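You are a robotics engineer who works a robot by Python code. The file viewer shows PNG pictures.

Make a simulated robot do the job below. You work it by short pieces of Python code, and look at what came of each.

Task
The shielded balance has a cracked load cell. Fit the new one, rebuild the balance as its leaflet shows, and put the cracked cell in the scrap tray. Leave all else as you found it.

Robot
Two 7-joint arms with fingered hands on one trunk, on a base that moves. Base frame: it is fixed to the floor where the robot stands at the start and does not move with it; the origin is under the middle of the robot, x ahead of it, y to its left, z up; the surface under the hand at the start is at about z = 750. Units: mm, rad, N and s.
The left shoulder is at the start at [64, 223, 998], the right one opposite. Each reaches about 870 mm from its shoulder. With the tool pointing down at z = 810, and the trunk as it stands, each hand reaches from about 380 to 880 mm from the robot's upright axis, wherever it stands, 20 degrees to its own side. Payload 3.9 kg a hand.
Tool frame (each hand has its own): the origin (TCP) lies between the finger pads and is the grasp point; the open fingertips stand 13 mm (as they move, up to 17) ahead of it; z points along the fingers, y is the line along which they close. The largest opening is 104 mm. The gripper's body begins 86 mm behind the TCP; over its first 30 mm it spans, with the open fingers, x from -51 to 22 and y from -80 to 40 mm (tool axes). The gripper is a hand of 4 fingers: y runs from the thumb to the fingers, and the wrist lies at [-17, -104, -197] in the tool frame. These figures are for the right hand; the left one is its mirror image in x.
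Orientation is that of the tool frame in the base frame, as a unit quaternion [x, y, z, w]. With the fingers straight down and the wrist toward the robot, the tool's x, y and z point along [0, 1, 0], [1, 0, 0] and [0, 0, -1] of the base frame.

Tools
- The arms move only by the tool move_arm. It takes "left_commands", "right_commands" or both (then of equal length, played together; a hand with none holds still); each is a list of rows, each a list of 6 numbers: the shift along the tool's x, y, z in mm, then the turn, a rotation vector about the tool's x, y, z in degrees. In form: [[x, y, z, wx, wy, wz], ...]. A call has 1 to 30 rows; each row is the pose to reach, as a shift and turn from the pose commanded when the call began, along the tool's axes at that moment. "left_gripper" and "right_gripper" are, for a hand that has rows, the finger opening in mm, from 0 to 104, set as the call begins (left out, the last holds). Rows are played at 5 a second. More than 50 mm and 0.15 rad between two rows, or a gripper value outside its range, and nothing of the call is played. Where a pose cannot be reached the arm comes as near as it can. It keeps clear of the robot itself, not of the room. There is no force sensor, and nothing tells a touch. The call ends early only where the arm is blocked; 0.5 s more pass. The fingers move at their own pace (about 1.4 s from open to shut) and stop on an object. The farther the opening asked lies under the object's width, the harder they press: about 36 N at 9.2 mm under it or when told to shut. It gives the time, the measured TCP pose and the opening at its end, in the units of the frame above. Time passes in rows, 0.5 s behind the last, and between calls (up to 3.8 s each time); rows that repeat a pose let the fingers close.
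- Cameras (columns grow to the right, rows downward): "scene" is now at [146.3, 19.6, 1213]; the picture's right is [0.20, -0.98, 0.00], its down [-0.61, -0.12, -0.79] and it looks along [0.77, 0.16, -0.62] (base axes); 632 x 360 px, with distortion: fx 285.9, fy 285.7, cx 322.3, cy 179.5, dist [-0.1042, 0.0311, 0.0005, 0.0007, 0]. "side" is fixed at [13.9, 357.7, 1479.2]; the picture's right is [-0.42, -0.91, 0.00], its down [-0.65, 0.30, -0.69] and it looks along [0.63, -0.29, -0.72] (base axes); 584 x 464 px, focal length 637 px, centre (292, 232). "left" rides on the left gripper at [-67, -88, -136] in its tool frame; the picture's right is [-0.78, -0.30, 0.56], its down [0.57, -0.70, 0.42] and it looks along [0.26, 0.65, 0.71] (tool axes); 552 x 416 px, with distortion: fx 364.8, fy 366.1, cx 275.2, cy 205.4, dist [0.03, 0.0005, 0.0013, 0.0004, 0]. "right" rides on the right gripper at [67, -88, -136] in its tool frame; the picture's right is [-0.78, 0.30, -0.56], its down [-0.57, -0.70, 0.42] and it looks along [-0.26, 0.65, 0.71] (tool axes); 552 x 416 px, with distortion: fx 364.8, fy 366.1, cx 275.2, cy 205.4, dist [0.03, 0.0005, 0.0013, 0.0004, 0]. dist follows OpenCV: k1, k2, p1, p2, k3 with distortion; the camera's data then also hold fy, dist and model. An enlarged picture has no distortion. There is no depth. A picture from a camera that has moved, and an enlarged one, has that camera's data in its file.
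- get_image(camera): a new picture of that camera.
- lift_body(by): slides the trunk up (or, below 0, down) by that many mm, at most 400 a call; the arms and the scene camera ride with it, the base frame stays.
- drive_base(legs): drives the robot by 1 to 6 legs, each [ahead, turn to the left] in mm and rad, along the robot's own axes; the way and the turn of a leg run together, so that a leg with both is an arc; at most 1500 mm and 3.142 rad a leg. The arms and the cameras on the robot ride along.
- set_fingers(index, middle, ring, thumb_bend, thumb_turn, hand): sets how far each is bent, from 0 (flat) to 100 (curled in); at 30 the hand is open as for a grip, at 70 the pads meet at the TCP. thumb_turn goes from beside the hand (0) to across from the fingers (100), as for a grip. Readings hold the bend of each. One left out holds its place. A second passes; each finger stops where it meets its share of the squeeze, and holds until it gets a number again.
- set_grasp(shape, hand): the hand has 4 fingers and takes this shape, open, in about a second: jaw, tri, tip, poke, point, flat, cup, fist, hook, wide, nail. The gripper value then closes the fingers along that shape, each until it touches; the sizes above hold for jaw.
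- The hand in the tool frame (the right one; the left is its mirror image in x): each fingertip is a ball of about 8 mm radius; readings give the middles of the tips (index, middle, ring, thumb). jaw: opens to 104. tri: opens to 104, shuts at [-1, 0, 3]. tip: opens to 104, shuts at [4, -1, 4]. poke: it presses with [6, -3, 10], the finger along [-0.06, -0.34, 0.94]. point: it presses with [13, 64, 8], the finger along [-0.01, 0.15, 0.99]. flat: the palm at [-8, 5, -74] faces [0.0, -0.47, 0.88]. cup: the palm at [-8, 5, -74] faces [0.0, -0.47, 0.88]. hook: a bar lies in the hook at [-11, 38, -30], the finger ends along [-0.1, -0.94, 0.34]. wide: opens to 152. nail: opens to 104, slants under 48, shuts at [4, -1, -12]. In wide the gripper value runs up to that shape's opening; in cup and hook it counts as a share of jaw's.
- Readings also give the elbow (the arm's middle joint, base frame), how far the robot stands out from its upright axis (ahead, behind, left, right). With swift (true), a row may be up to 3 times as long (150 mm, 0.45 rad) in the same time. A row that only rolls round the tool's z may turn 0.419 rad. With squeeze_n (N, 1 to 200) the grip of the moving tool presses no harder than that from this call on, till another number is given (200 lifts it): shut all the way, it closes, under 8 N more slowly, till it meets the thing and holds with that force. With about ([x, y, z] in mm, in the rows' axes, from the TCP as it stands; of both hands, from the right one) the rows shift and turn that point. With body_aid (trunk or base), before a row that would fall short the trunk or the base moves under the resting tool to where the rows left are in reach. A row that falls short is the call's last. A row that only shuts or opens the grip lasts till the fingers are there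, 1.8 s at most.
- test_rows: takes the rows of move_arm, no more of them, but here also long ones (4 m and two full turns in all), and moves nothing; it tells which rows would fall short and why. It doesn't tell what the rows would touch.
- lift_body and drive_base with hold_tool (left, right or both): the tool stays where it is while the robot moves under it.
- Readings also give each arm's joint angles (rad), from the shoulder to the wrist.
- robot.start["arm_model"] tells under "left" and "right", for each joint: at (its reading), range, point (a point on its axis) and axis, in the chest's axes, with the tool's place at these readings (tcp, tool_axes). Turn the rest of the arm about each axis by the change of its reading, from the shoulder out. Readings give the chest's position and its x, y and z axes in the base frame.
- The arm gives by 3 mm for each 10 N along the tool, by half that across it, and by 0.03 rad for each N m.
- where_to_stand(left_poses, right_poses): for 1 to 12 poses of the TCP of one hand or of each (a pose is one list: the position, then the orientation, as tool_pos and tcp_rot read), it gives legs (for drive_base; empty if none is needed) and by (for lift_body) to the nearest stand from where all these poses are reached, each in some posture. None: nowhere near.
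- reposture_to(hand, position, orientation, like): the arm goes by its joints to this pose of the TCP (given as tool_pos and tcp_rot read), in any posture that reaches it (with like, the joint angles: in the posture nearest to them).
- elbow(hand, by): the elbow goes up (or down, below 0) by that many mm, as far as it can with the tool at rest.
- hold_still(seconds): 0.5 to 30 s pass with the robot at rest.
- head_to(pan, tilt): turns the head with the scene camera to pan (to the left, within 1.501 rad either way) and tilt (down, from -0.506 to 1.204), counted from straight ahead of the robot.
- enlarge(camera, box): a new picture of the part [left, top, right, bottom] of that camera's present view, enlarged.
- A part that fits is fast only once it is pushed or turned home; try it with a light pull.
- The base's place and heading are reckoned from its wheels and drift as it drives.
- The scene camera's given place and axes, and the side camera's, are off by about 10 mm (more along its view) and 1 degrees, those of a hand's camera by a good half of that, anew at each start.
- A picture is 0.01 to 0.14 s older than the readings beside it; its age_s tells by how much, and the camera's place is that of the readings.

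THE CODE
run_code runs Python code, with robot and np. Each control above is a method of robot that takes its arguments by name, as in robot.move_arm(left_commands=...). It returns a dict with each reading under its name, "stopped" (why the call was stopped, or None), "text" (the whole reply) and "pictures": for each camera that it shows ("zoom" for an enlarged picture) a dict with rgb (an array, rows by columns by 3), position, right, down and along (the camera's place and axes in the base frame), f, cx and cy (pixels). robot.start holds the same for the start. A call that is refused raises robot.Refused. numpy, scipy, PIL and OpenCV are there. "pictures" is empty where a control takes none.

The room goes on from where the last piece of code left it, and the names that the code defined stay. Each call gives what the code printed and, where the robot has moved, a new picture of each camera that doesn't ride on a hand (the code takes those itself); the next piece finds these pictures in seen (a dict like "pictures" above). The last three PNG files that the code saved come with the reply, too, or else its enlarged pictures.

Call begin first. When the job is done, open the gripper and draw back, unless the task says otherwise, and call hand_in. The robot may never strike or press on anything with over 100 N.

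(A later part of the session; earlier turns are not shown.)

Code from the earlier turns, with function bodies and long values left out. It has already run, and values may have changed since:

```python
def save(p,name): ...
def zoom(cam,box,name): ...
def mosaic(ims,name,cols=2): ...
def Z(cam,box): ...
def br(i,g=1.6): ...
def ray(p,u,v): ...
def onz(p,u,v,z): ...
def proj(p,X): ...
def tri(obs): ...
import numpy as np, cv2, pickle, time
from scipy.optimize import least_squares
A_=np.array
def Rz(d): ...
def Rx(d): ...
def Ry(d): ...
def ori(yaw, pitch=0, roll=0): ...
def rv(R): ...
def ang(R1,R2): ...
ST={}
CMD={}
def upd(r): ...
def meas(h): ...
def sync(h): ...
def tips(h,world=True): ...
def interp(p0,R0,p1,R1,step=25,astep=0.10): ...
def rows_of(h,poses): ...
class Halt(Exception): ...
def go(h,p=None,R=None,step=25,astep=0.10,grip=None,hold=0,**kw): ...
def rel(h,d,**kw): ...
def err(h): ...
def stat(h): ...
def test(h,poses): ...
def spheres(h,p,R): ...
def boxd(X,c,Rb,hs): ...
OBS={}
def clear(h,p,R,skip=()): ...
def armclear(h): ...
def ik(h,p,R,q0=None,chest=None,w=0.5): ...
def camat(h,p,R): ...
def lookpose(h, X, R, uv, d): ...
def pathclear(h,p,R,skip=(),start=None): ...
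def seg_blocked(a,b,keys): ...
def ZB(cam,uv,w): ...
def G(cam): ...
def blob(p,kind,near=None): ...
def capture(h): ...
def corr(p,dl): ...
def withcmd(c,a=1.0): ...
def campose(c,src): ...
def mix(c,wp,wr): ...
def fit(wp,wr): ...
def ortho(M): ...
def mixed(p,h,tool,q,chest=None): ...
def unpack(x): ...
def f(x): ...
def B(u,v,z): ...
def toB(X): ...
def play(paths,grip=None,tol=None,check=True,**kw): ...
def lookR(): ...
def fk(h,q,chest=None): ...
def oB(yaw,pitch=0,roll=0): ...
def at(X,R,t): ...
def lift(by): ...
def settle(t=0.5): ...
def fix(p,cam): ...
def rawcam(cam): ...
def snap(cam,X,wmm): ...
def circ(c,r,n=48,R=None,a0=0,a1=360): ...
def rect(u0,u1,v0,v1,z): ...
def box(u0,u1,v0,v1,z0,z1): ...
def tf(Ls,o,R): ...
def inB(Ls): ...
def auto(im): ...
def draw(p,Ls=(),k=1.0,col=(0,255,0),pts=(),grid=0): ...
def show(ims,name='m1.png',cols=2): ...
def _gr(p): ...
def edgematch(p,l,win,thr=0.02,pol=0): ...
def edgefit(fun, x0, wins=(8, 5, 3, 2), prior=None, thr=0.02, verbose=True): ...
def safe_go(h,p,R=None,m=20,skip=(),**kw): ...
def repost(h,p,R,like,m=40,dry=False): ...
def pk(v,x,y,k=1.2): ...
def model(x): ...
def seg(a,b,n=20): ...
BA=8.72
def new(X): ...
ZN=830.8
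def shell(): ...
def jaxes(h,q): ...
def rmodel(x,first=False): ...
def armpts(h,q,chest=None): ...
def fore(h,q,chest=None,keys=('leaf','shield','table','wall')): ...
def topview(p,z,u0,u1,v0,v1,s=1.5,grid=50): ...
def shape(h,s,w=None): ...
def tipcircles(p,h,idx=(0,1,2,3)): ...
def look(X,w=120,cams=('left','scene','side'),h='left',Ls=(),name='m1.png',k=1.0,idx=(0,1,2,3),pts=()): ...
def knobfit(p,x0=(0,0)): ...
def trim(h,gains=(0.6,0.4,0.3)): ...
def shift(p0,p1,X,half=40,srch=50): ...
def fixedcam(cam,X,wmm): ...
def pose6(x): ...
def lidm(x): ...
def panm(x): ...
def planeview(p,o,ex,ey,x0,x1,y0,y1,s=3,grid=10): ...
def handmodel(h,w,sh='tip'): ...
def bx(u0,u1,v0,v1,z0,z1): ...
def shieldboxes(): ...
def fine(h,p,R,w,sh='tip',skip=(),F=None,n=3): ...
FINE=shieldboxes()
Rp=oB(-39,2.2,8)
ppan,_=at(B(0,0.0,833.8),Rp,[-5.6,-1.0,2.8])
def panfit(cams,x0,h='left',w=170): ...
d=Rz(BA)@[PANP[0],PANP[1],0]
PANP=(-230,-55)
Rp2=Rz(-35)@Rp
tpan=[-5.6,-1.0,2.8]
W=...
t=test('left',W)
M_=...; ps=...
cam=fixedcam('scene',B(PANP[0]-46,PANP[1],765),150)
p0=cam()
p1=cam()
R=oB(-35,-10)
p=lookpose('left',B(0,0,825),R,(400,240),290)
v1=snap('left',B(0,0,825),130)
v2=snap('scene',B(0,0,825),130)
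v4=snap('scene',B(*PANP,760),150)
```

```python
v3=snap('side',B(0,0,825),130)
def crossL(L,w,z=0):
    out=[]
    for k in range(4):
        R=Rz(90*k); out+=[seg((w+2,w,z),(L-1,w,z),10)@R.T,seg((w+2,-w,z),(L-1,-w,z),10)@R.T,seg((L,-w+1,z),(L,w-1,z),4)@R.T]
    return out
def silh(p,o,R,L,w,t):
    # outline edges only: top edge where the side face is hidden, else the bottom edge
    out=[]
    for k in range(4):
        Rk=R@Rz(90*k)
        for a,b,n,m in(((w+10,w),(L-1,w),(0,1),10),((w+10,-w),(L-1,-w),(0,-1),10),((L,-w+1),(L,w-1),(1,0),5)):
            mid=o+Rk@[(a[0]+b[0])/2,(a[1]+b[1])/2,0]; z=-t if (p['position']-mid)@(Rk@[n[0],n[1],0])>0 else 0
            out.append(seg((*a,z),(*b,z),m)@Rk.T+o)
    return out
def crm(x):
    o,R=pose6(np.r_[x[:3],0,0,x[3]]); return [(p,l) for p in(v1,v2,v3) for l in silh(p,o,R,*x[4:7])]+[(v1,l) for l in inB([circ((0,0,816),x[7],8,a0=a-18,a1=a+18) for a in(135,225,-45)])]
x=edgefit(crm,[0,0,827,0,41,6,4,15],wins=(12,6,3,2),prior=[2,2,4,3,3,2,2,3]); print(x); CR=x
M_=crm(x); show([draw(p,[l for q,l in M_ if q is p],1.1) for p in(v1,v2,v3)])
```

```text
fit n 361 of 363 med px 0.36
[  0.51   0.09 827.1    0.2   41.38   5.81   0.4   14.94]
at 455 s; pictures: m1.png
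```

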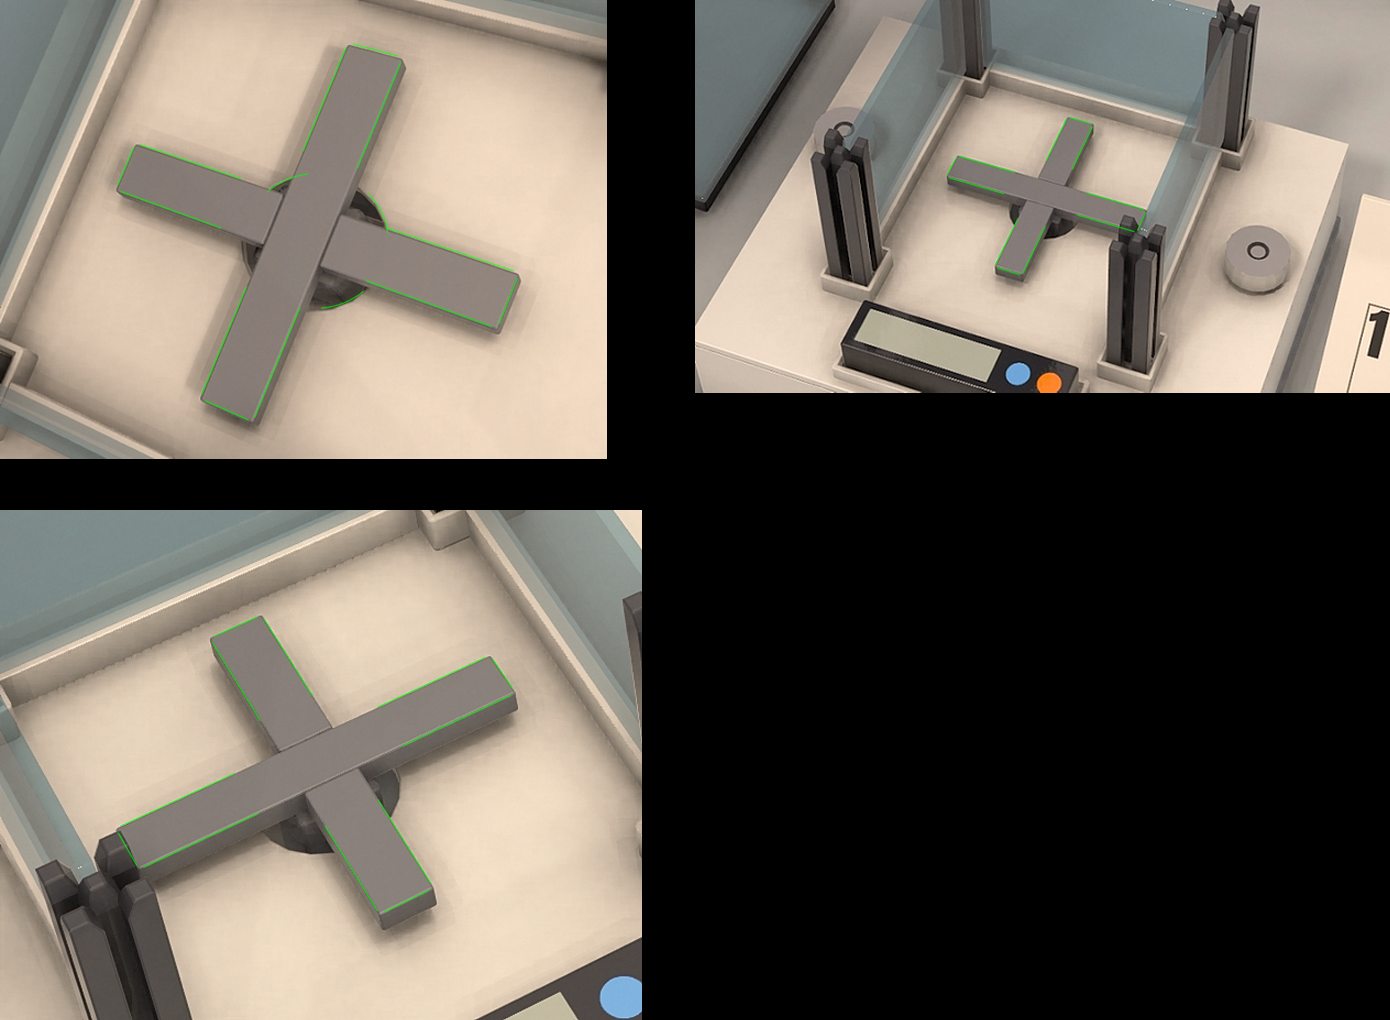

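```python
shape('left','nail',36); print(ST['left_fingertips'])
Rc=oB(-33,1.5,0); tcr=[-4.4,-0.8,-12.6]; pcr,_=at(B(0.4,0.1,825.2),Rc,tcr)
print(fine('left',pcr,Rc,98,n=3))
go('left',pcr+[0,0,115],Rc); go('left',pcr+[0,0,15],step=12); trim('left'); stat('left'); print(toB(tips('left')))
ps=look(B(0,0,835),120,cams=('left','scene'),Ls=tf(crossL(41.4,5.9),B(0.4,0.1,827.1),Rz(BA)),k=1.2,idx=(0,3))
```

```text
[[-9.6, 24.8, -12.1], [10.9, -2.7, -45.6], [29.9, -7.1, -53.7], [-1.0, -26.1, -12.9]]
[(-14.4, 'cover'), (3.5, 'paneB'), (3.5, 'sock1-1')]
left pos [533.5, 301.4, 827.5] err [ 0.78 -0.06 -0.13] [-0.1  -0.05 -0.06] w 35.6 bend [68.0, 93.0, 95.0, 48.0, 100.0] elb [102.9, 459.5, 1058.9] q [0.489, 0.859, -0.794, 1.763, 0.859, -0.827, 0.136]
[[ 19.78 -18.37 840.3 ]
 [  7.16  14.35 872.99]
 [ 13.66  32.8  880.94]
 [-18.2   16.6  839.67]]
at 472 s; pictures: scene, side, m1.png
```

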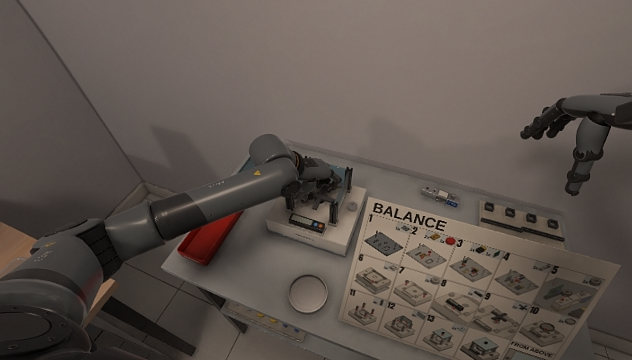

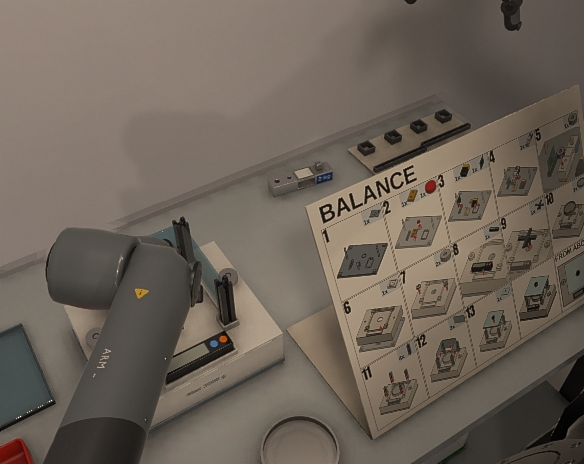

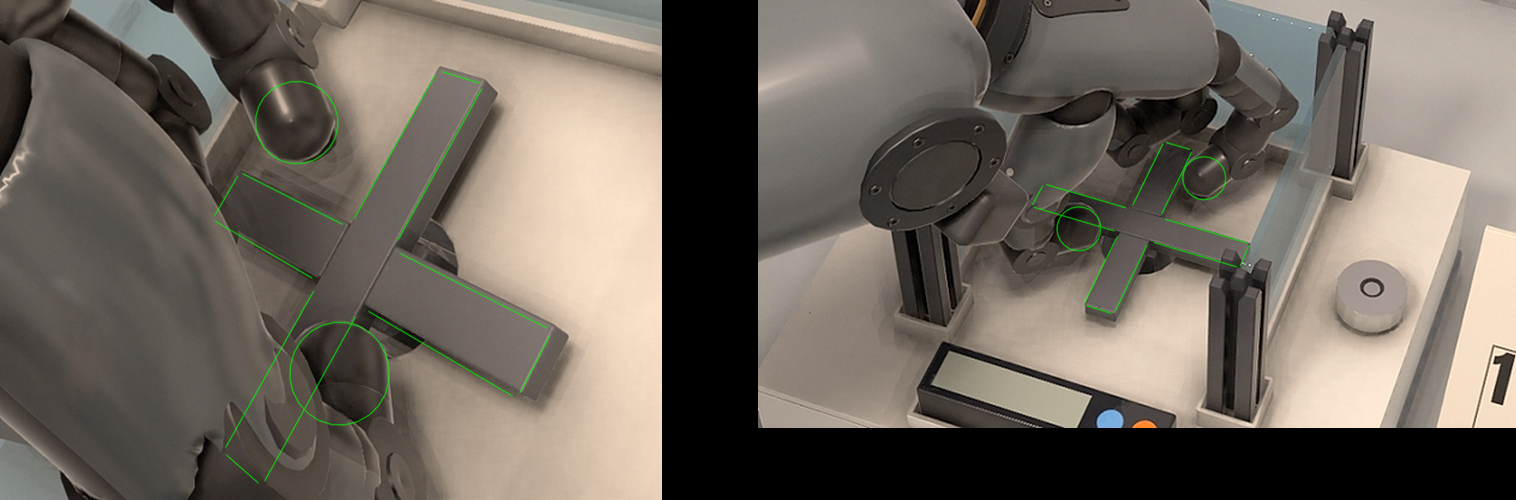

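```python
pcr=pcr+Rz(BA)@[-0.3,0.7,0]
go('left',pcr,step=4); settle(); stat('left'); print(toB(tips('left')))
go('left',grip=0,hold=5,squeeze_n=10); settle(); stat('left'); print(toB(tips('left')),ST['left_fingertips'])
cross_grip=meas('left')
rel('left',[0,0,5],step=2); settle(); stat('left')
ps=look(B(0,0,835),120,cams=('left','scene'),Ls=tf(crossL(41.4,5.9),B(0.4,0.1,827.1+5),Rz(BA)),k=1.2,idx=(0,3))
```

```text
left pos [532.5, 304.9, 812.8] err [0.18 2.8  0.17] [ 0.21 -0.12 -0.05] w 36.6 bend [68.0, 93.0, 95.0, 47.0, 100.0] elb [101.4, 455.7, 1055.8] q [0.478, 0.841, -0.808, 1.728, 0.848, -0.799, 0.12]
[[ 19.29 -14.83 825.51]
 [  6.61  17.72 858.36]
 [ 13.09  36.13 866.42]
 [-19.79  20.86 825.66]]
left pos [532.5, 304.7, 813.0] err [0.18 2.6  0.37] [ 0.21 -0.12 -0.05] w 20.0 bend [73.0, 100.0, 100.0, 50.0, 100.0] elb [101.4, 455.7, 1055.8] q [0.478, 0.841, -0.806, 1.73, 0.846, -0.799, 0.122]
[[ 11.99  -9.69 825.78]
 [  5.76  17.88 869.34]
 [ 14.35  35.05 875.36]
 [-12.97  17.64 826.26]] [[-9.1, 15.8, -12.4], [10.8, -3.3, -56.4], [29.9, -5.3, -62.4], [0.2, -20.0, -13.8]]
left pos [533.7, 303.4, 815.8] err [ 1.38  1.3  -1.83] [ 0.21 -0.12 -0.05] w 18.8 bend [73.0, 99.0, 100.0, 50.0, 100.0] elb [102.1, 453.6, 1054.6] q [0.478, 0.845, -0.803, 1.742, 0.845, -0.81, 0.129]
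at 484 s; pictures: scene, side, m1.png
```

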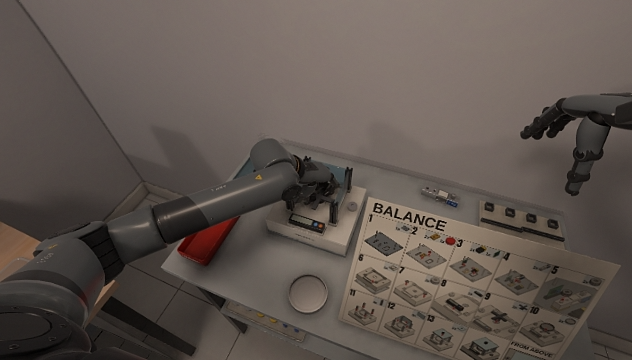

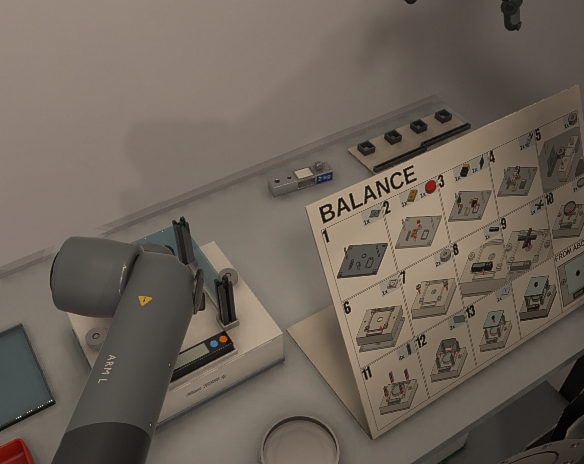

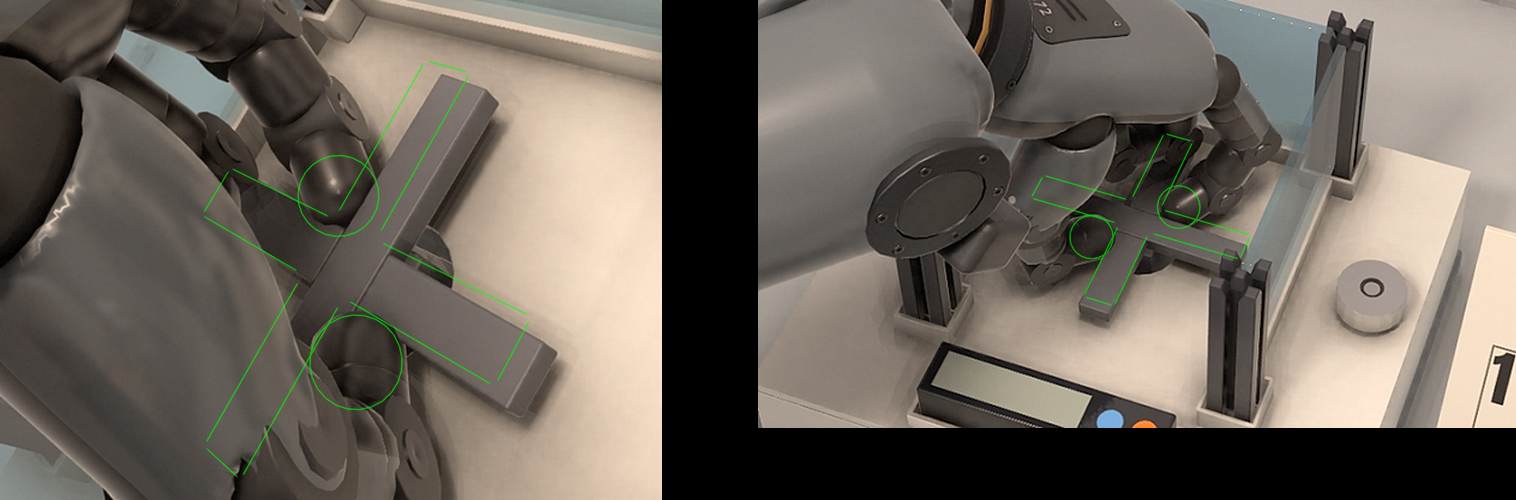

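```python
def crossfit(x0,cams=('left','scene'),w=120,arms=None,wins=(16,8,4,2)):
    ps=[snap(c,B(*x0[:3]),w) for c in cams]
    def m(x):
        o,R=pose6(x); Ls=tf(crossL(41.4,5.85),o,R); out=[]
        for p in ps:
            ks=(arms or {}).get(p['cam'],(0,1,2,3)); out+=[(p,Ls[3*k+j]) for k in ks for j in range(3)]
        return out
    x=edgefit(m,x0,wins=wins,prior=[3,3,3,3,3,4]); print('cross',x); M_=m(x)
    show([draw(p,[l for q,l in M_ if q is p],1.2) for p in ps]); return x
rel('left',[0,-1.5,3],step=2); settle(); stat('left')
x=crossfit([0,1,831,0,0,-3],arms=dict(left=(2,3),scene=(2,3)))
```

```text
left pos [531.6, 299.6, 818.5] err [-0.72 -1.   -2.13] [ 0.21 -0.12 -0.05] w 18.8 bend [73.0, 99.0, 100.0, 50.0, 100.0] elb [104.9, 453.6, 1052.5] q [0.48, 0.846, -0.801, 1.751, 0.843, -0.817, 0.136]
fit n 108 of 108 med px 0.54
cross [ -2.22  -1.95 831.93   2.42  -2.86  -2.08]
at 489 s; pictures: scene, side, m1.png
```

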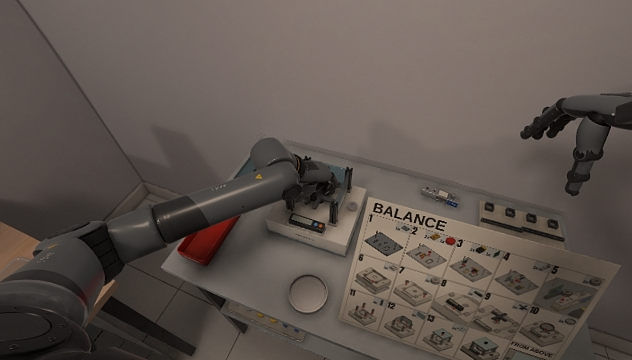

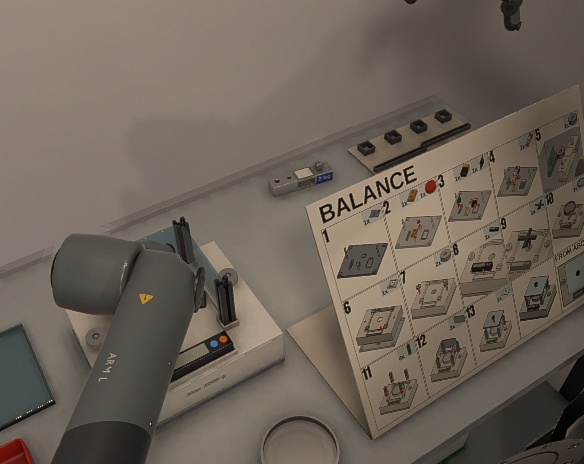

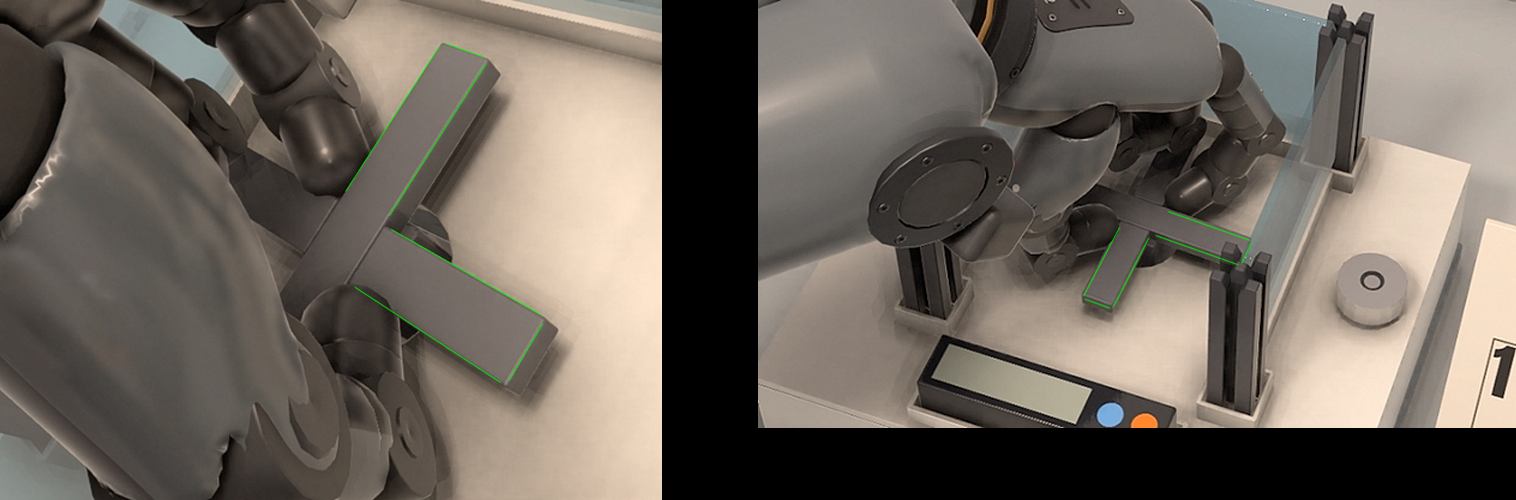

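```python
rel('left',Rz(BA)@[1.3,0.8,0]+[0,0,5],step=2); rel('left',[0,0,10],step=2.5); settle(); stat('left')
rel('left',[0,0,22],step=4); settle(); stat('left')
ps=look(B(0,0,850),150,cams=('left','scene'),Ls=tf(crossL(41.4,5.9),B(0.4,0.1,827.1+45),Rz(BA)),k=1.2,idx=(0,3))
```

```text
left pos [533.4, 302.3, 835.2] err [-0.08  0.71 -0.43] [ 0.21 -0.12 -0.05] w 18.8 bend [73.0, 99.0, 100.0, 50.0, 100.0] elb [102.8, 460.1, 1060.3] q [0.492, 0.867, -0.785, 1.778, 0.864, -0.843, 0.141]
left pos [535.0, 300.4, 855.7] err [ 1.52 -1.19 -1.93] [ 0.21 -0.12 -0.05] w 18.8 bend [73.0, 99.0, 100.0, 50.0, 100.0] elb [106.7, 464.6, 1068.7] q [0.51, 0.888, -0.764, 1.819, 0.887, -0.883, 0.155]
at 499 s; pictures: scene, side, m1.png
```

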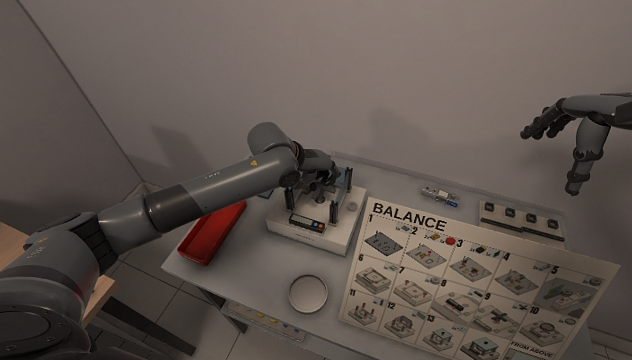

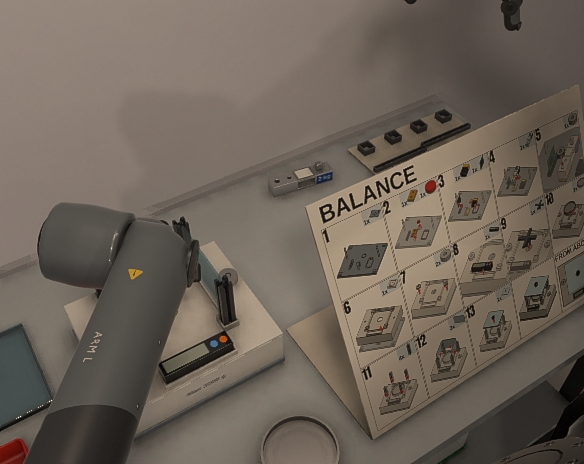

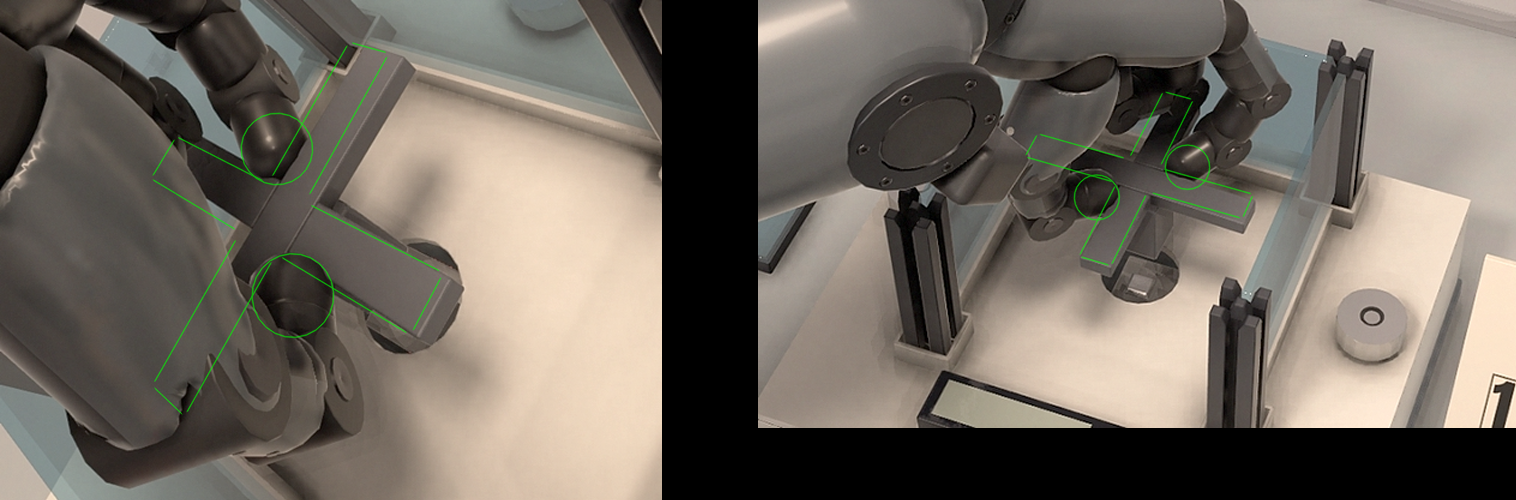

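```python
rel('left',[0,0,75],step=10); settle(); stat('left')
safe_go('right',B(-10,-210,985),oB(75,5)); settle(); stat('right'); print(fore('right',ST['right_joint angles']))
c1=snap('right',B(0,0,935),130); c2=snap('scene',B(0,0,935),130); c3=snap('left',B(0,0,805),60); c4=snap('scene',B(0,0,805),60)
show([draw(v,[],1.1) for v in(c1,c2,c3,c4)])
```

```text
left pos [534.5, 301.6, 932.1] err [ 1.02  0.01 -0.53] [ 0.15 -0.03 -0.05] w 17.4 bend [73.0, 99.0, 100.0, 50.0, 100.0] elb [108.2, 481.1, 1093.1] q [0.571, 0.967, -0.681, 1.939, 0.986, -1.016, 0.197]
right pos [548.9, 90.0, 985.1] err [-2.55  1.34  0.1 ] [ 0.04 -0.2   0.19] w 96.8 bend [30.0, 30.0, 30.0, 35.0, 97.0] elb [359.0, -313.5, 1084.7] q [0.677, 0.799, -0.611, 1.963, 1.281, -1.183, -0.244]
(84, 'leaf')
at 511 s; pictures: scene, side, m1.png
```

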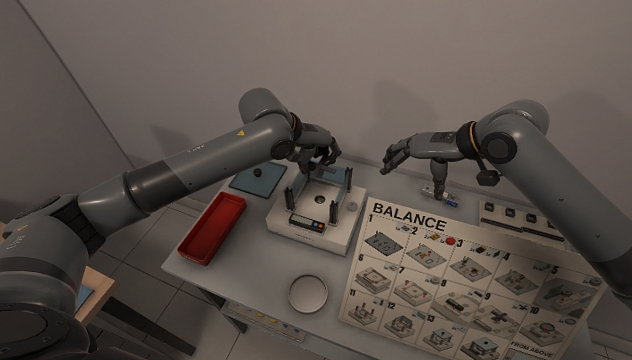

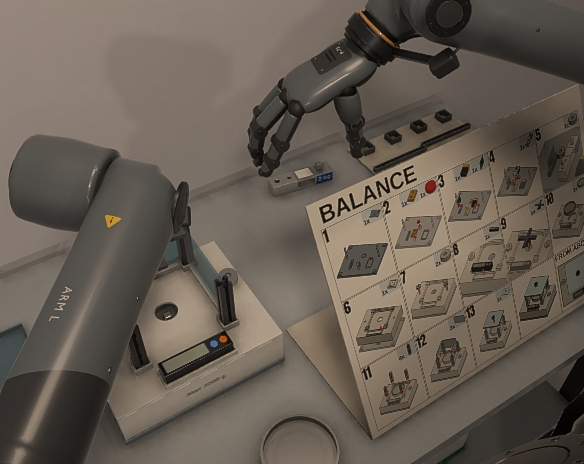

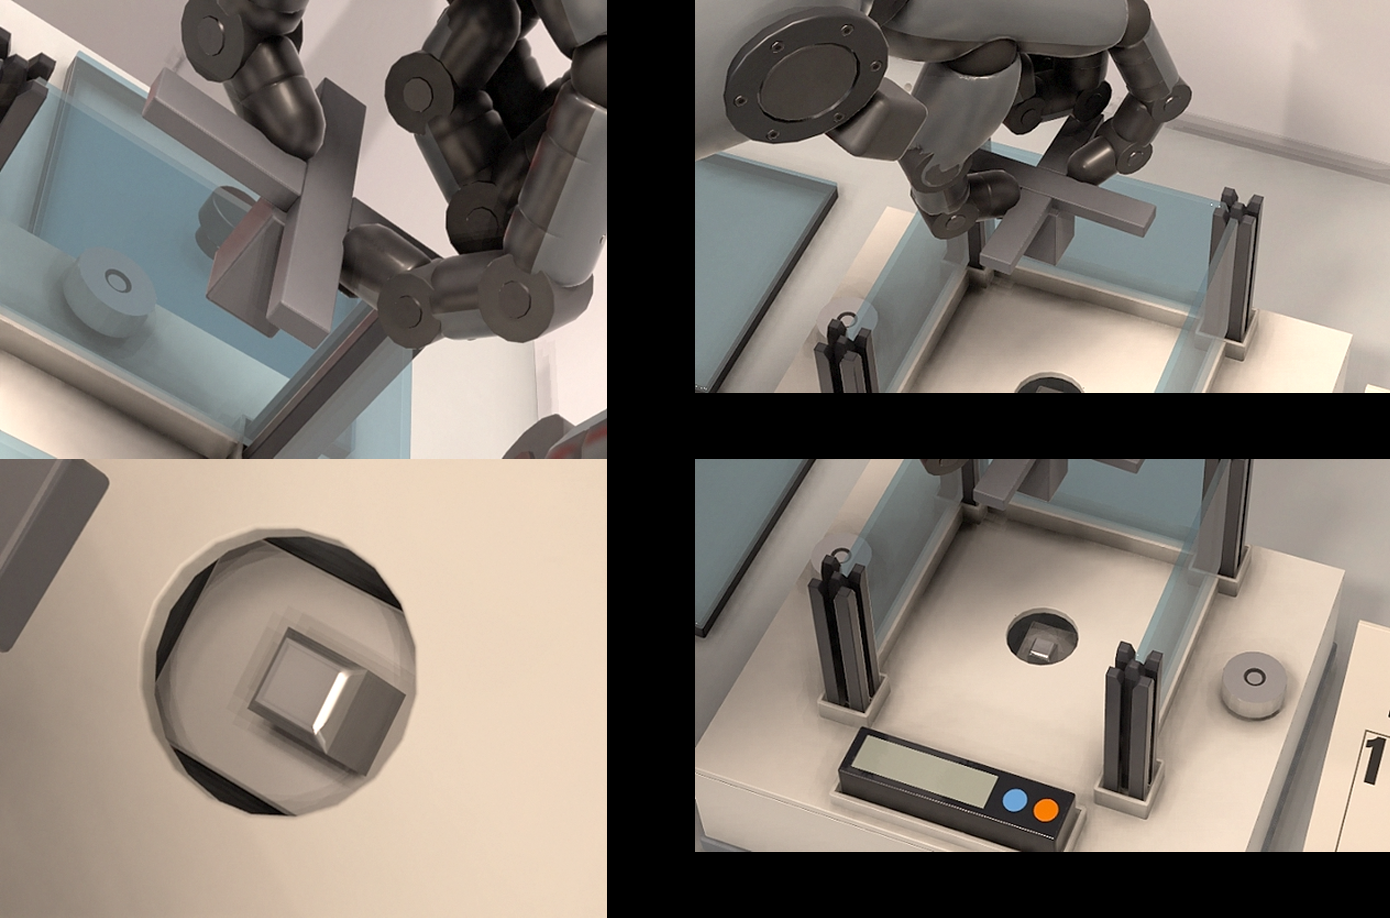

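```python
def pnp(obs,x0,extra=()):
    # obs: (picture, model point or function of extra, pixel)
    def f(x):
        o,R=pose6(x); return np.concatenate([proj(p,o+R@A_(X(x[6:]) if callable(X) else X,float))-A_(uv) for p,X,uv in obs])
    s=least_squares(f,np.r_[x0,extra],loss='soft_l1',f_scale=2); print('pnp',s.x,'res',np.round(s.fun,1)); return s.x
def q(x,y,k=1.1,ox=0,oy=0): return ((x-ox+.5)/k-.5,(y-oy+.5)/k-.5)
L_,w_=41.4,5.9
ob=[(c1,(-w_,-L_,0),q(284,305)),(c1,(w_,-L_,0),q(332,333)),(c1,(-w_,L_,0),q(325,77)),(c1,(w_,L_,0),q(366,101)),(c1,(-L_,w_,0),q(165,67)),(c1,(-L_,-w_,0),q(160,100)),
(c2,(-L_,w_,0),q(981,252,ox=695)),(c2,(-L_,-w_,0),q(1012,260,ox=695)),(c2,(-w_,-L_,0),q(1142,222,ox=695)),(c2,(w_,-L_,0),q(1156,204,ox=695)),
(c1,lambda e:(-w_,-L_,-e[0]),q(267,312)),(c1,lambda e:(-e[1],-e[1],-e[2]),q(206,296)),(c1,lambda e:(e[1],-e[1],-e[2]),q(268,337)),(c1,lambda e:(-e[1],e[1],-e[2]),q(214,257)),(c2,lambda e:(-e[1],-e[1],-e[2]),q(1060,266,ox=695))]
x=pnp(ob,[0,0,945,0,0,0],[5,8,30]); XC=x
o,R=pose6(x); Ls=tf(crossL(41.4,5.9)+box(-x[7],x[7],-x[7],x[7],-x[8],-x[6]),o,R)
peg=inB(box(-5,5,-5,5,798,808))
show([draw(c1,Ls,1.1),draw(c2,Ls,1.1),draw(c3,peg+inB([circ((0,0,816),15)]),1.1),draw(c4,peg,1.1)])
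pm,Rm=meas('left'); print('in tool',Rm.T@(o-pm))
```

```text
pnp [ -0.14  -0.08 944.9    0.62   0.9   -2.9    3.86   8.09  33.32] res [-0.2 -2.   1.   1.7 -0.7 -1.1  0.1  4.9  0.5 -1.9 -3.4 -3.4 -1.2  0.7 -1.3  2.7  2.2  3.1  0.7 -0.4  5.1  3.   0.3  3.2 -0.6  1.1  2.2 -1.7 -4.7
 -0.6]
in tool [ -5.44  -2.7  -12.8 ]
at 511 s; pictures: m1.png
```

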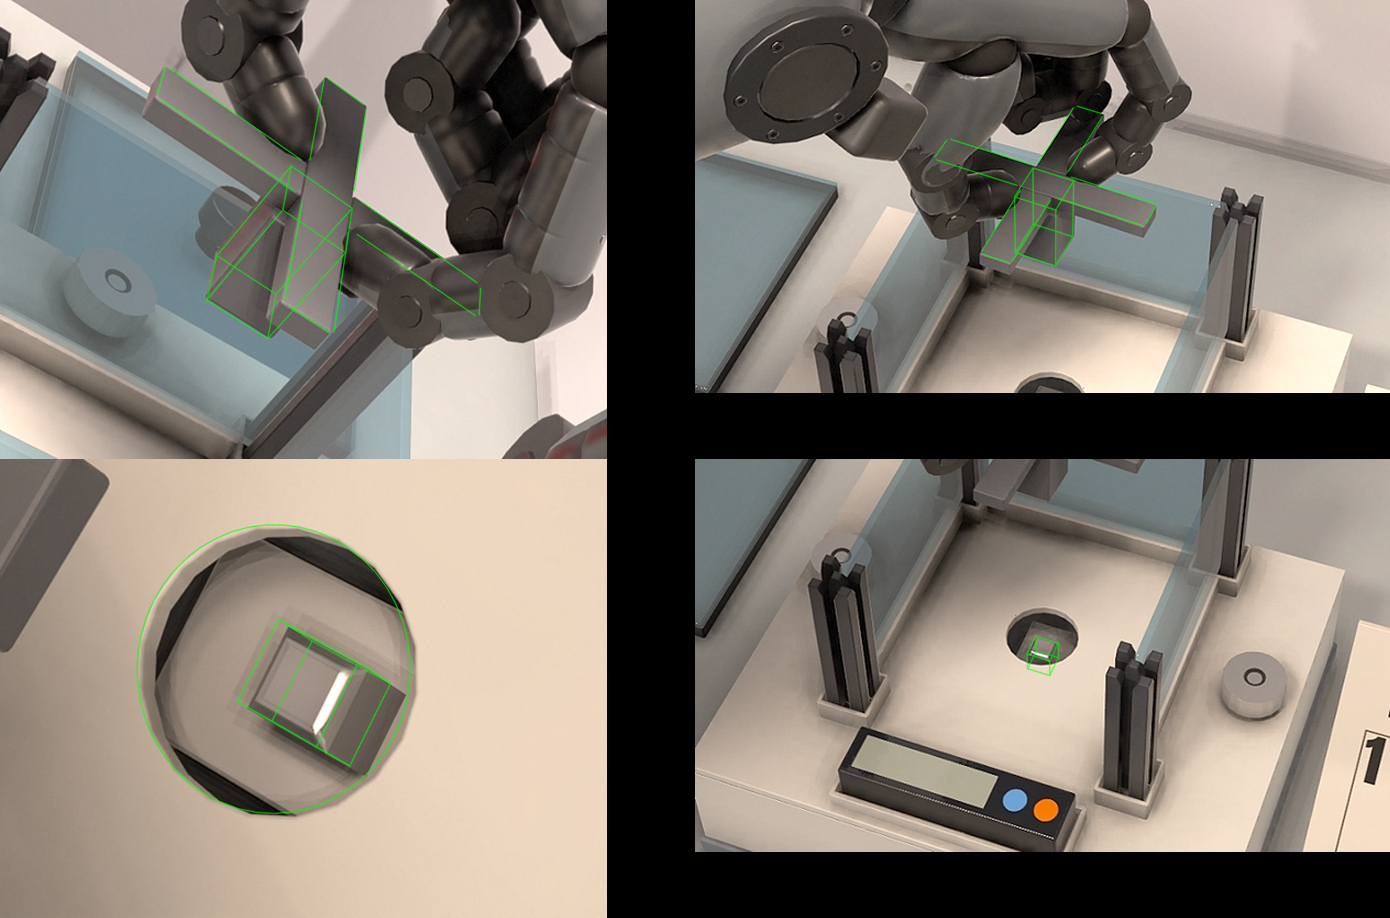

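```python
CRP=(-245,152); tcr2=A_([-5.4,-2.7,-12.8]); Rc2=Rz(-0)@Rc
W=[at(B(-175,60,945),Rc2,tcr2),at(B(-185,120,850),Rc2,tcr2),at(B(*CRP,810),Rc2,tcr2),at(B(*CRP,790),Rc2,tcr2)]
t=test('left',W); print(t)
if 'short' not in t:
    for w in W: go('left',*w,step=10)
    settle(); stat('left')
    x=crossfit([*CRP,790,0.6,0.9,-3],arms=dict(left=(2,3),scene=(2,3)))
```

```text
every row is in reach
left fingertips at the last pose, as now bent (base frame): [[280.0, 399.0, 788.0], [270.0, 425.0, 831.0], [276.0, 443.0, 839.0], [251.0, 422.0, 789.0]]
left pos [268.2, 413.5, 776.9] err [-1.07 -1.02 -0.38] [ 0.15 -0.02  0.04] w 17.8 bend [73.0, 99.0, 100.0, 50.0, 100.0] elb [-103.7, 497.0, 1181.5] q [-0.473, 1.464, -0.394, 2.178, 0.988, -0.284, -0.063]
fit n 109 of 108 med px 0.2
cross [-244.58  151.12  788.88   -0.4    -0.52   -2.79]
at 527 s; pictures: scene, side, m1.png
```

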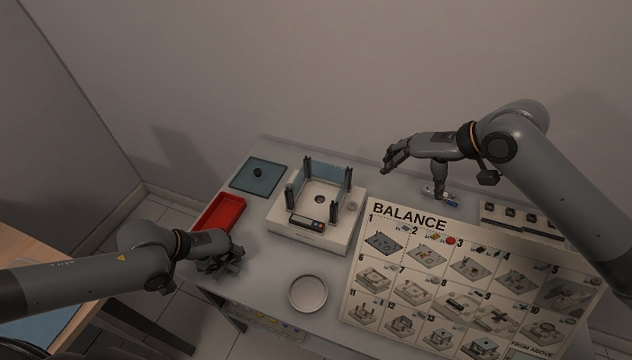

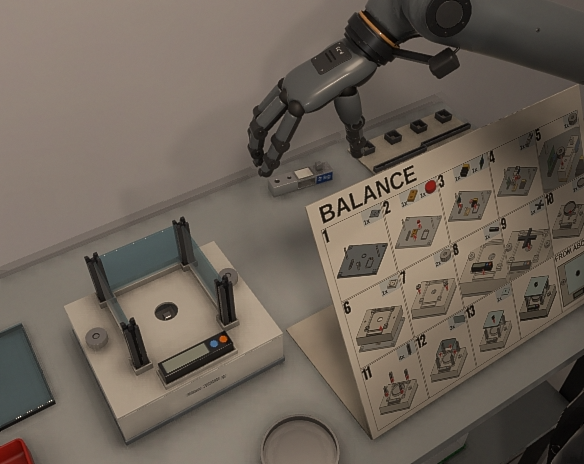

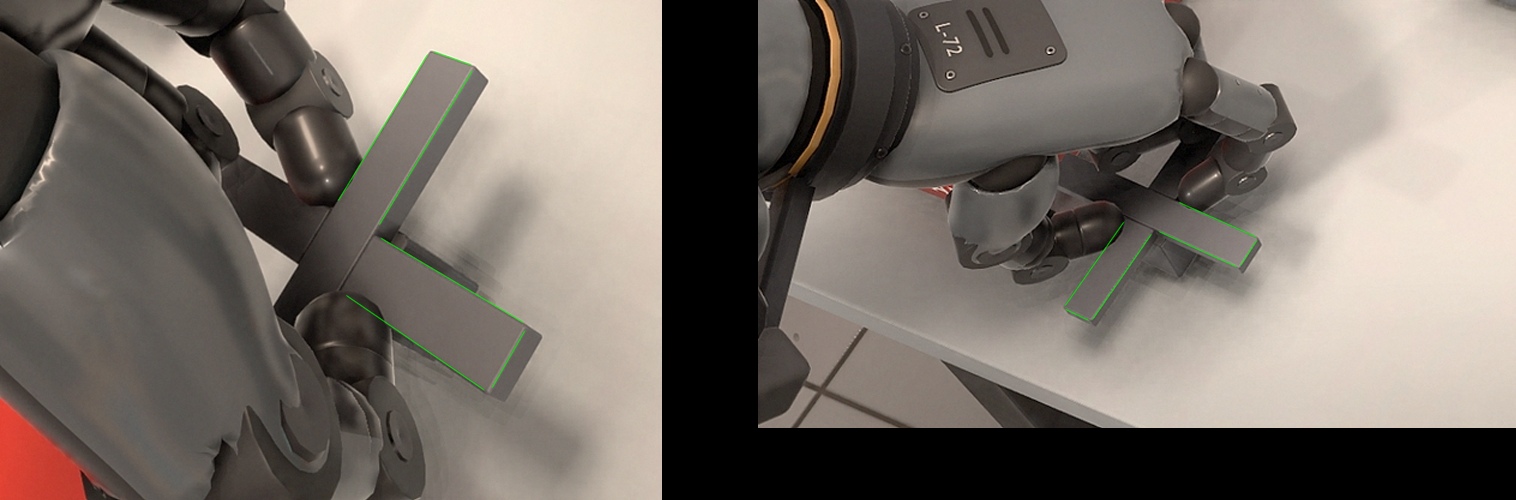

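```python
def touchdown(h,X,maxd,step=1.2,thr=0.35,w=60):
    settle(); cam=fixedcam(h,X,w); p0=cam(); d=0
    while d<maxd:
        rel(h,[0,0,-step]); d+=step; settle(); s_,c=shift(p0,cam(),X,half=45); print(round(d,1),ST[h+'_tool_pos'],s_,round(c,2))
        if np.linalg.norm(s_)>thr: return True
    return False
o,R=pose6(x)
hit=touchdown('left',o+R@[0,-41,0],7.5)
if hit:
    go('left',grip=40,hold=4); cross_park=CMD['left']; rel('left',[0,0,40],step=6); settle()
x=crossfit([*CRP,785,0,0,-3],arms=dict(left=(2,3),scene=(2,3)))
```

```text
1.2 [268.5, 414.1, 775.6] [ 0. -0.] 1.0
2.4 [268.9, 414.5, 775.1] [ 0. -0.] 1.0
3.6 [269.9, 414.0, 774.0] [ 0.   -0.11] 1.0
4.8 [269.8, 412.7, 772.7] [ 0.   -0.11] 1.0
6.0 [269.6, 413.2, 771.4] [ 0.02 -0.12] 1.0
7.2 [269.7, 413.1, 771.2] [0.58 0.47] 0.98
fit n 113 of 108 med px 0.2
cross [-243.64  150.86  783.79    0.61    0.29   -2.01]
at 548 s; pictures: scene, side, m1.png
```

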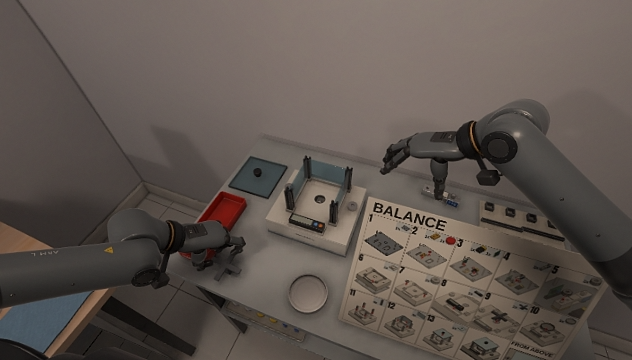

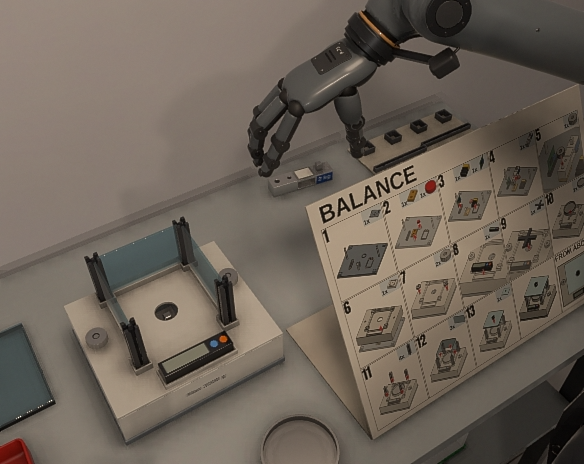

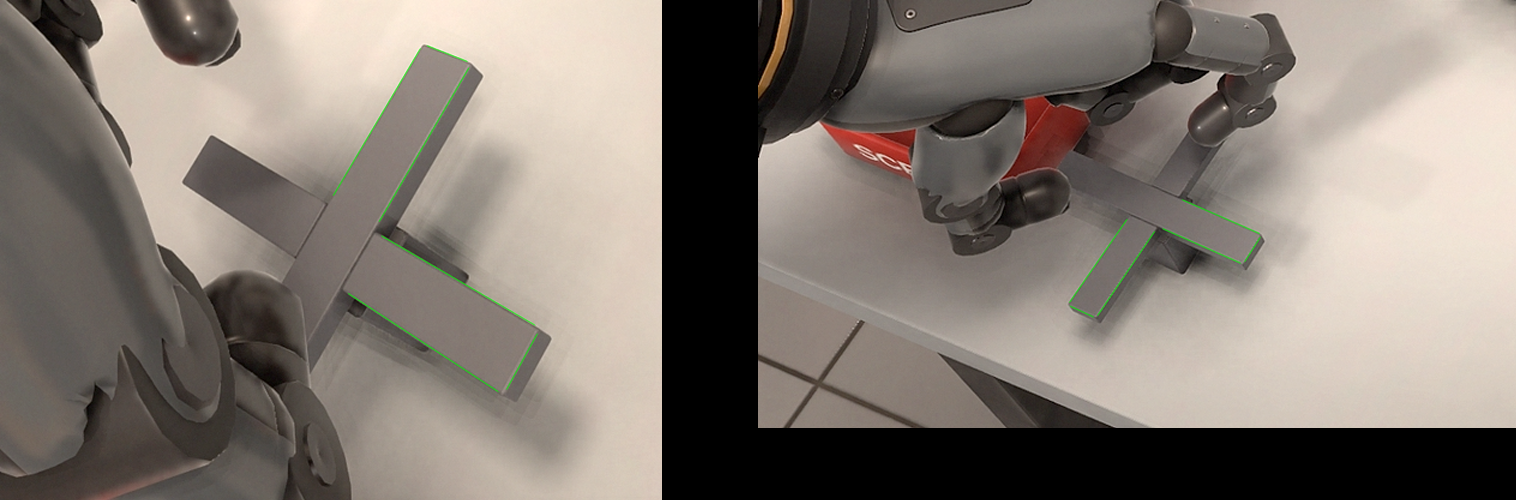

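```python
OBS['cross']=(B(*CRP,768),Rz(BA),A_([42,42,17.]))
TI=A_([-8.3,19.5,4.0]); TT=A_([0.2,-21.5,2.6])
def pinch(X,az,roll,h='left',ti=None,tt=None):
    ti=TI if ti is None else ti; tt=TT if tt is None else tt
    if h=='right': ti=ti*[-1,1,1]; tt=tt*[-1,1,1]
    ey=(ti-tt)/np.linalg.norm(ti-tt); ez=A_([0,0,1.]); ez=ez-ey*(ey@ez); ez/=np.linalg.norm(ez); Fp=np.stack([np.cross(ey,ez),ey,ez],1)
    R=oB(az,0,roll)@Fp.T
    return at(X,R,(ti+tt)/2)
for roll in(0,-15,-25,-35,-45):
    print('roll',roll)
    for az in(-60,-50,-40,-30,-15,0,15,30,40,50):
        p,R=pinch(B(0,90,828),az,roll); print('   ',az,fine('left',p,R,34,skip=('cover',),n=2),fine('left',p,R,34,F={'c':FINE['cover']},n=1))
```

```text
roll 0
    -60 [(-12.7, 'paneL'), (0.6, 'railL')] [(2.2, 'c')]
    -50 [(-9.3, 'paneL'), (2.8, 'railL')] [(2.1, 'c')]
    -40 [(-4.3, 'paneL'), (5.8, 'railL')] [(1.2, 'c')]
    -30 [(1.3, 'paneL'), (6.3, 'post11')] [(1.2, 'c')]
    -15 [(9.1, 'post11'), (10.3, 'paneL')] [(1.2, 'c')]
    0 [(3.6, 'post-11'), (7.1, 'paneL')] [(1.2, 'c')]
    15 [(-2.9, 'paneL'), (-1.8, 'post-11')] [(1.2, 'c')]
    30 [(-12.3, 'paneL'), (3.6, 'post-11')] [(1.2, 'c')]
    40 [(-15.8, 'paneL'), (2.7, 'railL')] [(1.2, 'c')]
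    50 [(-14.0, 'paneL'), (0.2, 'railL')] [(1.2, 'c')]
roll -15
    -60 [(-8.3, 'paneL'), (0.7, 'railL')] [(2.1, 'c')]
    -50 [(-2.9, 'paneL'), (3.2, 'railL')] [(2.1, 'c')]
    -40 [(3.0, 'paneL'), (4.7, 'post11')] [(2.0, 'c')]
    -30 [(7.6, 'post11'), (8.2, 'paneL')] [(2.0, 'c')]
    -15 [(15.8, 'railL'), (16.1, 'post11')] [(2.0, 'c')]
    0 [(16.5, 'post-11'), (19.2, 'paneL')] [(2.0, 'c')]
    15 [(5.9, 'post-11'), (10.0, 'paneL')] [(2.0, 'c')]
    30 [(-1.1, 'post-11'), (-0.4, 'paneL')] [(2.0, 'c')]
    40 [(-7.1, 'paneL'), (0.3, 'post-11')] [(2.0, 'c')]
    50 [(-13.0, 'paneL'), (0.9, 'railL')] [(2.0, 'c')]
roll -25
    -60 [(-5.2, 'paneL'), (0.4, 'railL')] [(2.3, 'c')]
    -50 [(-0.3, 'paneL'), (2.3, 'post11')] [(2.3, 'c')]
    -40 [(4.6, 'paneL'), (5.0, 'post11')] [(2.3, 'c')]
    -30 [(10.0, 'paneL'), (10.0, 'railL')] [(2.3, 'c')]
    -15 [(15.8, 'railL'), (16.7, 'paneL')] [(2.3, 'c')]
    0 [(20.0, 'post-11'), (20.0, 'railL')] [(2.3, 'c')]
    15 [(12.0, 'post-11'), (13.1, 'paneL')] [(2.3, 'c')]
    30 [(2.5, 'post-11'), (4.1, 'paneL')] [(2.3, 'c')]
    40 [(-2.7, 'post-11'), (-1.3, 'paneL')] [(2.3, 'c')]
    50 [(-7.2, 'paneL'), (-2.6, 'post-11')] [(2.7, 'c')]
roll -35
    -60 [(-3.7, 'paneL'), (-1.2, 'post11')] [(2.7, 'c')]
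    -50 [(0.9, 'paneL'), (1.3, 'post11')] [(2.7, 'c')]
    -40 [(5.5, 'railL'), (6.0, 'paneL')] [(2.7, 'c')]
    -30 [(9.2, 'railL'), (10.2, 'paneL')] [(2.7, 'c')]
    -15 [(15.7, 'railL'), (16.7, 'paneL')] [(2.7, 'c')]
    0 [(19.8, 'railL'), (20.1, 'sock-11')] [(2.7, 'c')]
    15 [(12.4, 'railL'), (13.4, 'paneL')] [(2.7, 'c')]
    30 [(6.0, 'railL'), (6.8, 'paneL')] [(2.7, 'c')]
    40 [(0.6, 'post-11'), (1.0, 'paneL')] [(2.7, 'c')]
    50 [(-5.9, 'post-11'), (-4.2, 'paneL')] [(2.9, 'c')]
roll -45
    -60 [(-2.9, 'post11'), (-2.8, 'paneL')] [(-1.5, 'c')]
    -50 [(1.7, 'railL'), (1.9, 'paneL')] [(0.2, 'c')]
    -40 [(4.7, 'railL'), (5.7, 'paneL')] [(3.2, 'c')]
    -30 [(8.4, 'railL'), (9.4, 'paneL')] [(3.2, 'c')]
    -15 [(14.8, 'railL'), (15.8, 'paneL')] [(3.2, 'c')]
    0 [(19.0, 'railL'), (19.6, 'sock-11')] [(3.2, 'c')]
    15 [(11.7, 'railL'), (12.7, 'paneL')] [(3.2, 'c')]
    30 [(5.4, 'railL'), (6.4, 'paneL')] [(3.2, 'c')]
    40 [(1.9, 'railL'), (2.9, 'paneL')] [(3.2, 'c')]
    50 [(-3.2, 'post-11'), (-2.3, 'paneL')] [(3.3, 'c')]
at 548 s; pictures: none, as the robot has not moved
```

```python
rel('left',[0,0,70]); shape('left','tip',36)
p,R=pinch(B(0,90,828.2),-34,-28); print(ik('left',p,R)); print(ik('left',*pinch(B(0,90,828.2),25,-28)))
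up=-R[:,2]
safe_go('left',B(-120,170,940),m=10); safe_go('left',p+up*60+[0,0,40],R,m=3)
go('left',p+up*22,step=12); trim('left'); stat('left'); print(toB(tips('left'))[[0,3]],ST['left_fingertips'])
nutL=lambda z=ZN,v=90: inB([circ((0,v,z),12.7)])
ps=look(B(0,90,835),90,cams=('left','scene','side','right'),Ls=nutL(),k=1.1,idx=(0,3))
```

```text
(array([-1.12,  2.54,  0.44,  1.94,  1.46,  0.17,  0.84]), np.float64(114.6740717910718))
(array([-1.12,  2.54,  0.51,  1.94,  2.83,  0.27,  0.28]), np.float64(103.4664413122953))
left hand would fall short: row 3, 4, 5, 6 (row 3: joint 1, 5 at its end (1 is at the shoulder); short by 17.0 mm and 0.052 rad; another posture of the arm reaches the last pose; with body_aid the robot looks for a place from which the rows are in reach)
left fingertips at the last pose, as now bent (base frame): [[551.0, 402.0, 921.0], [534.0, 447.0, 957.0], [536.0, 468.0, 956.0], [502.0, 422.0, 921.0]]
Traceback (most recent call last):
  File "code58", line 4, in <module>
    safe_go('left',B(-120,170,940),m=10); safe_go('left',p+up*60+[0,0,40],R,m=3)
                                          ~~~~~~~^^^^^^^^^^^^^^^^^^^^^^^^^^^^^^^
Halt: not in reach
at 558 s; pictures: scene, side
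```

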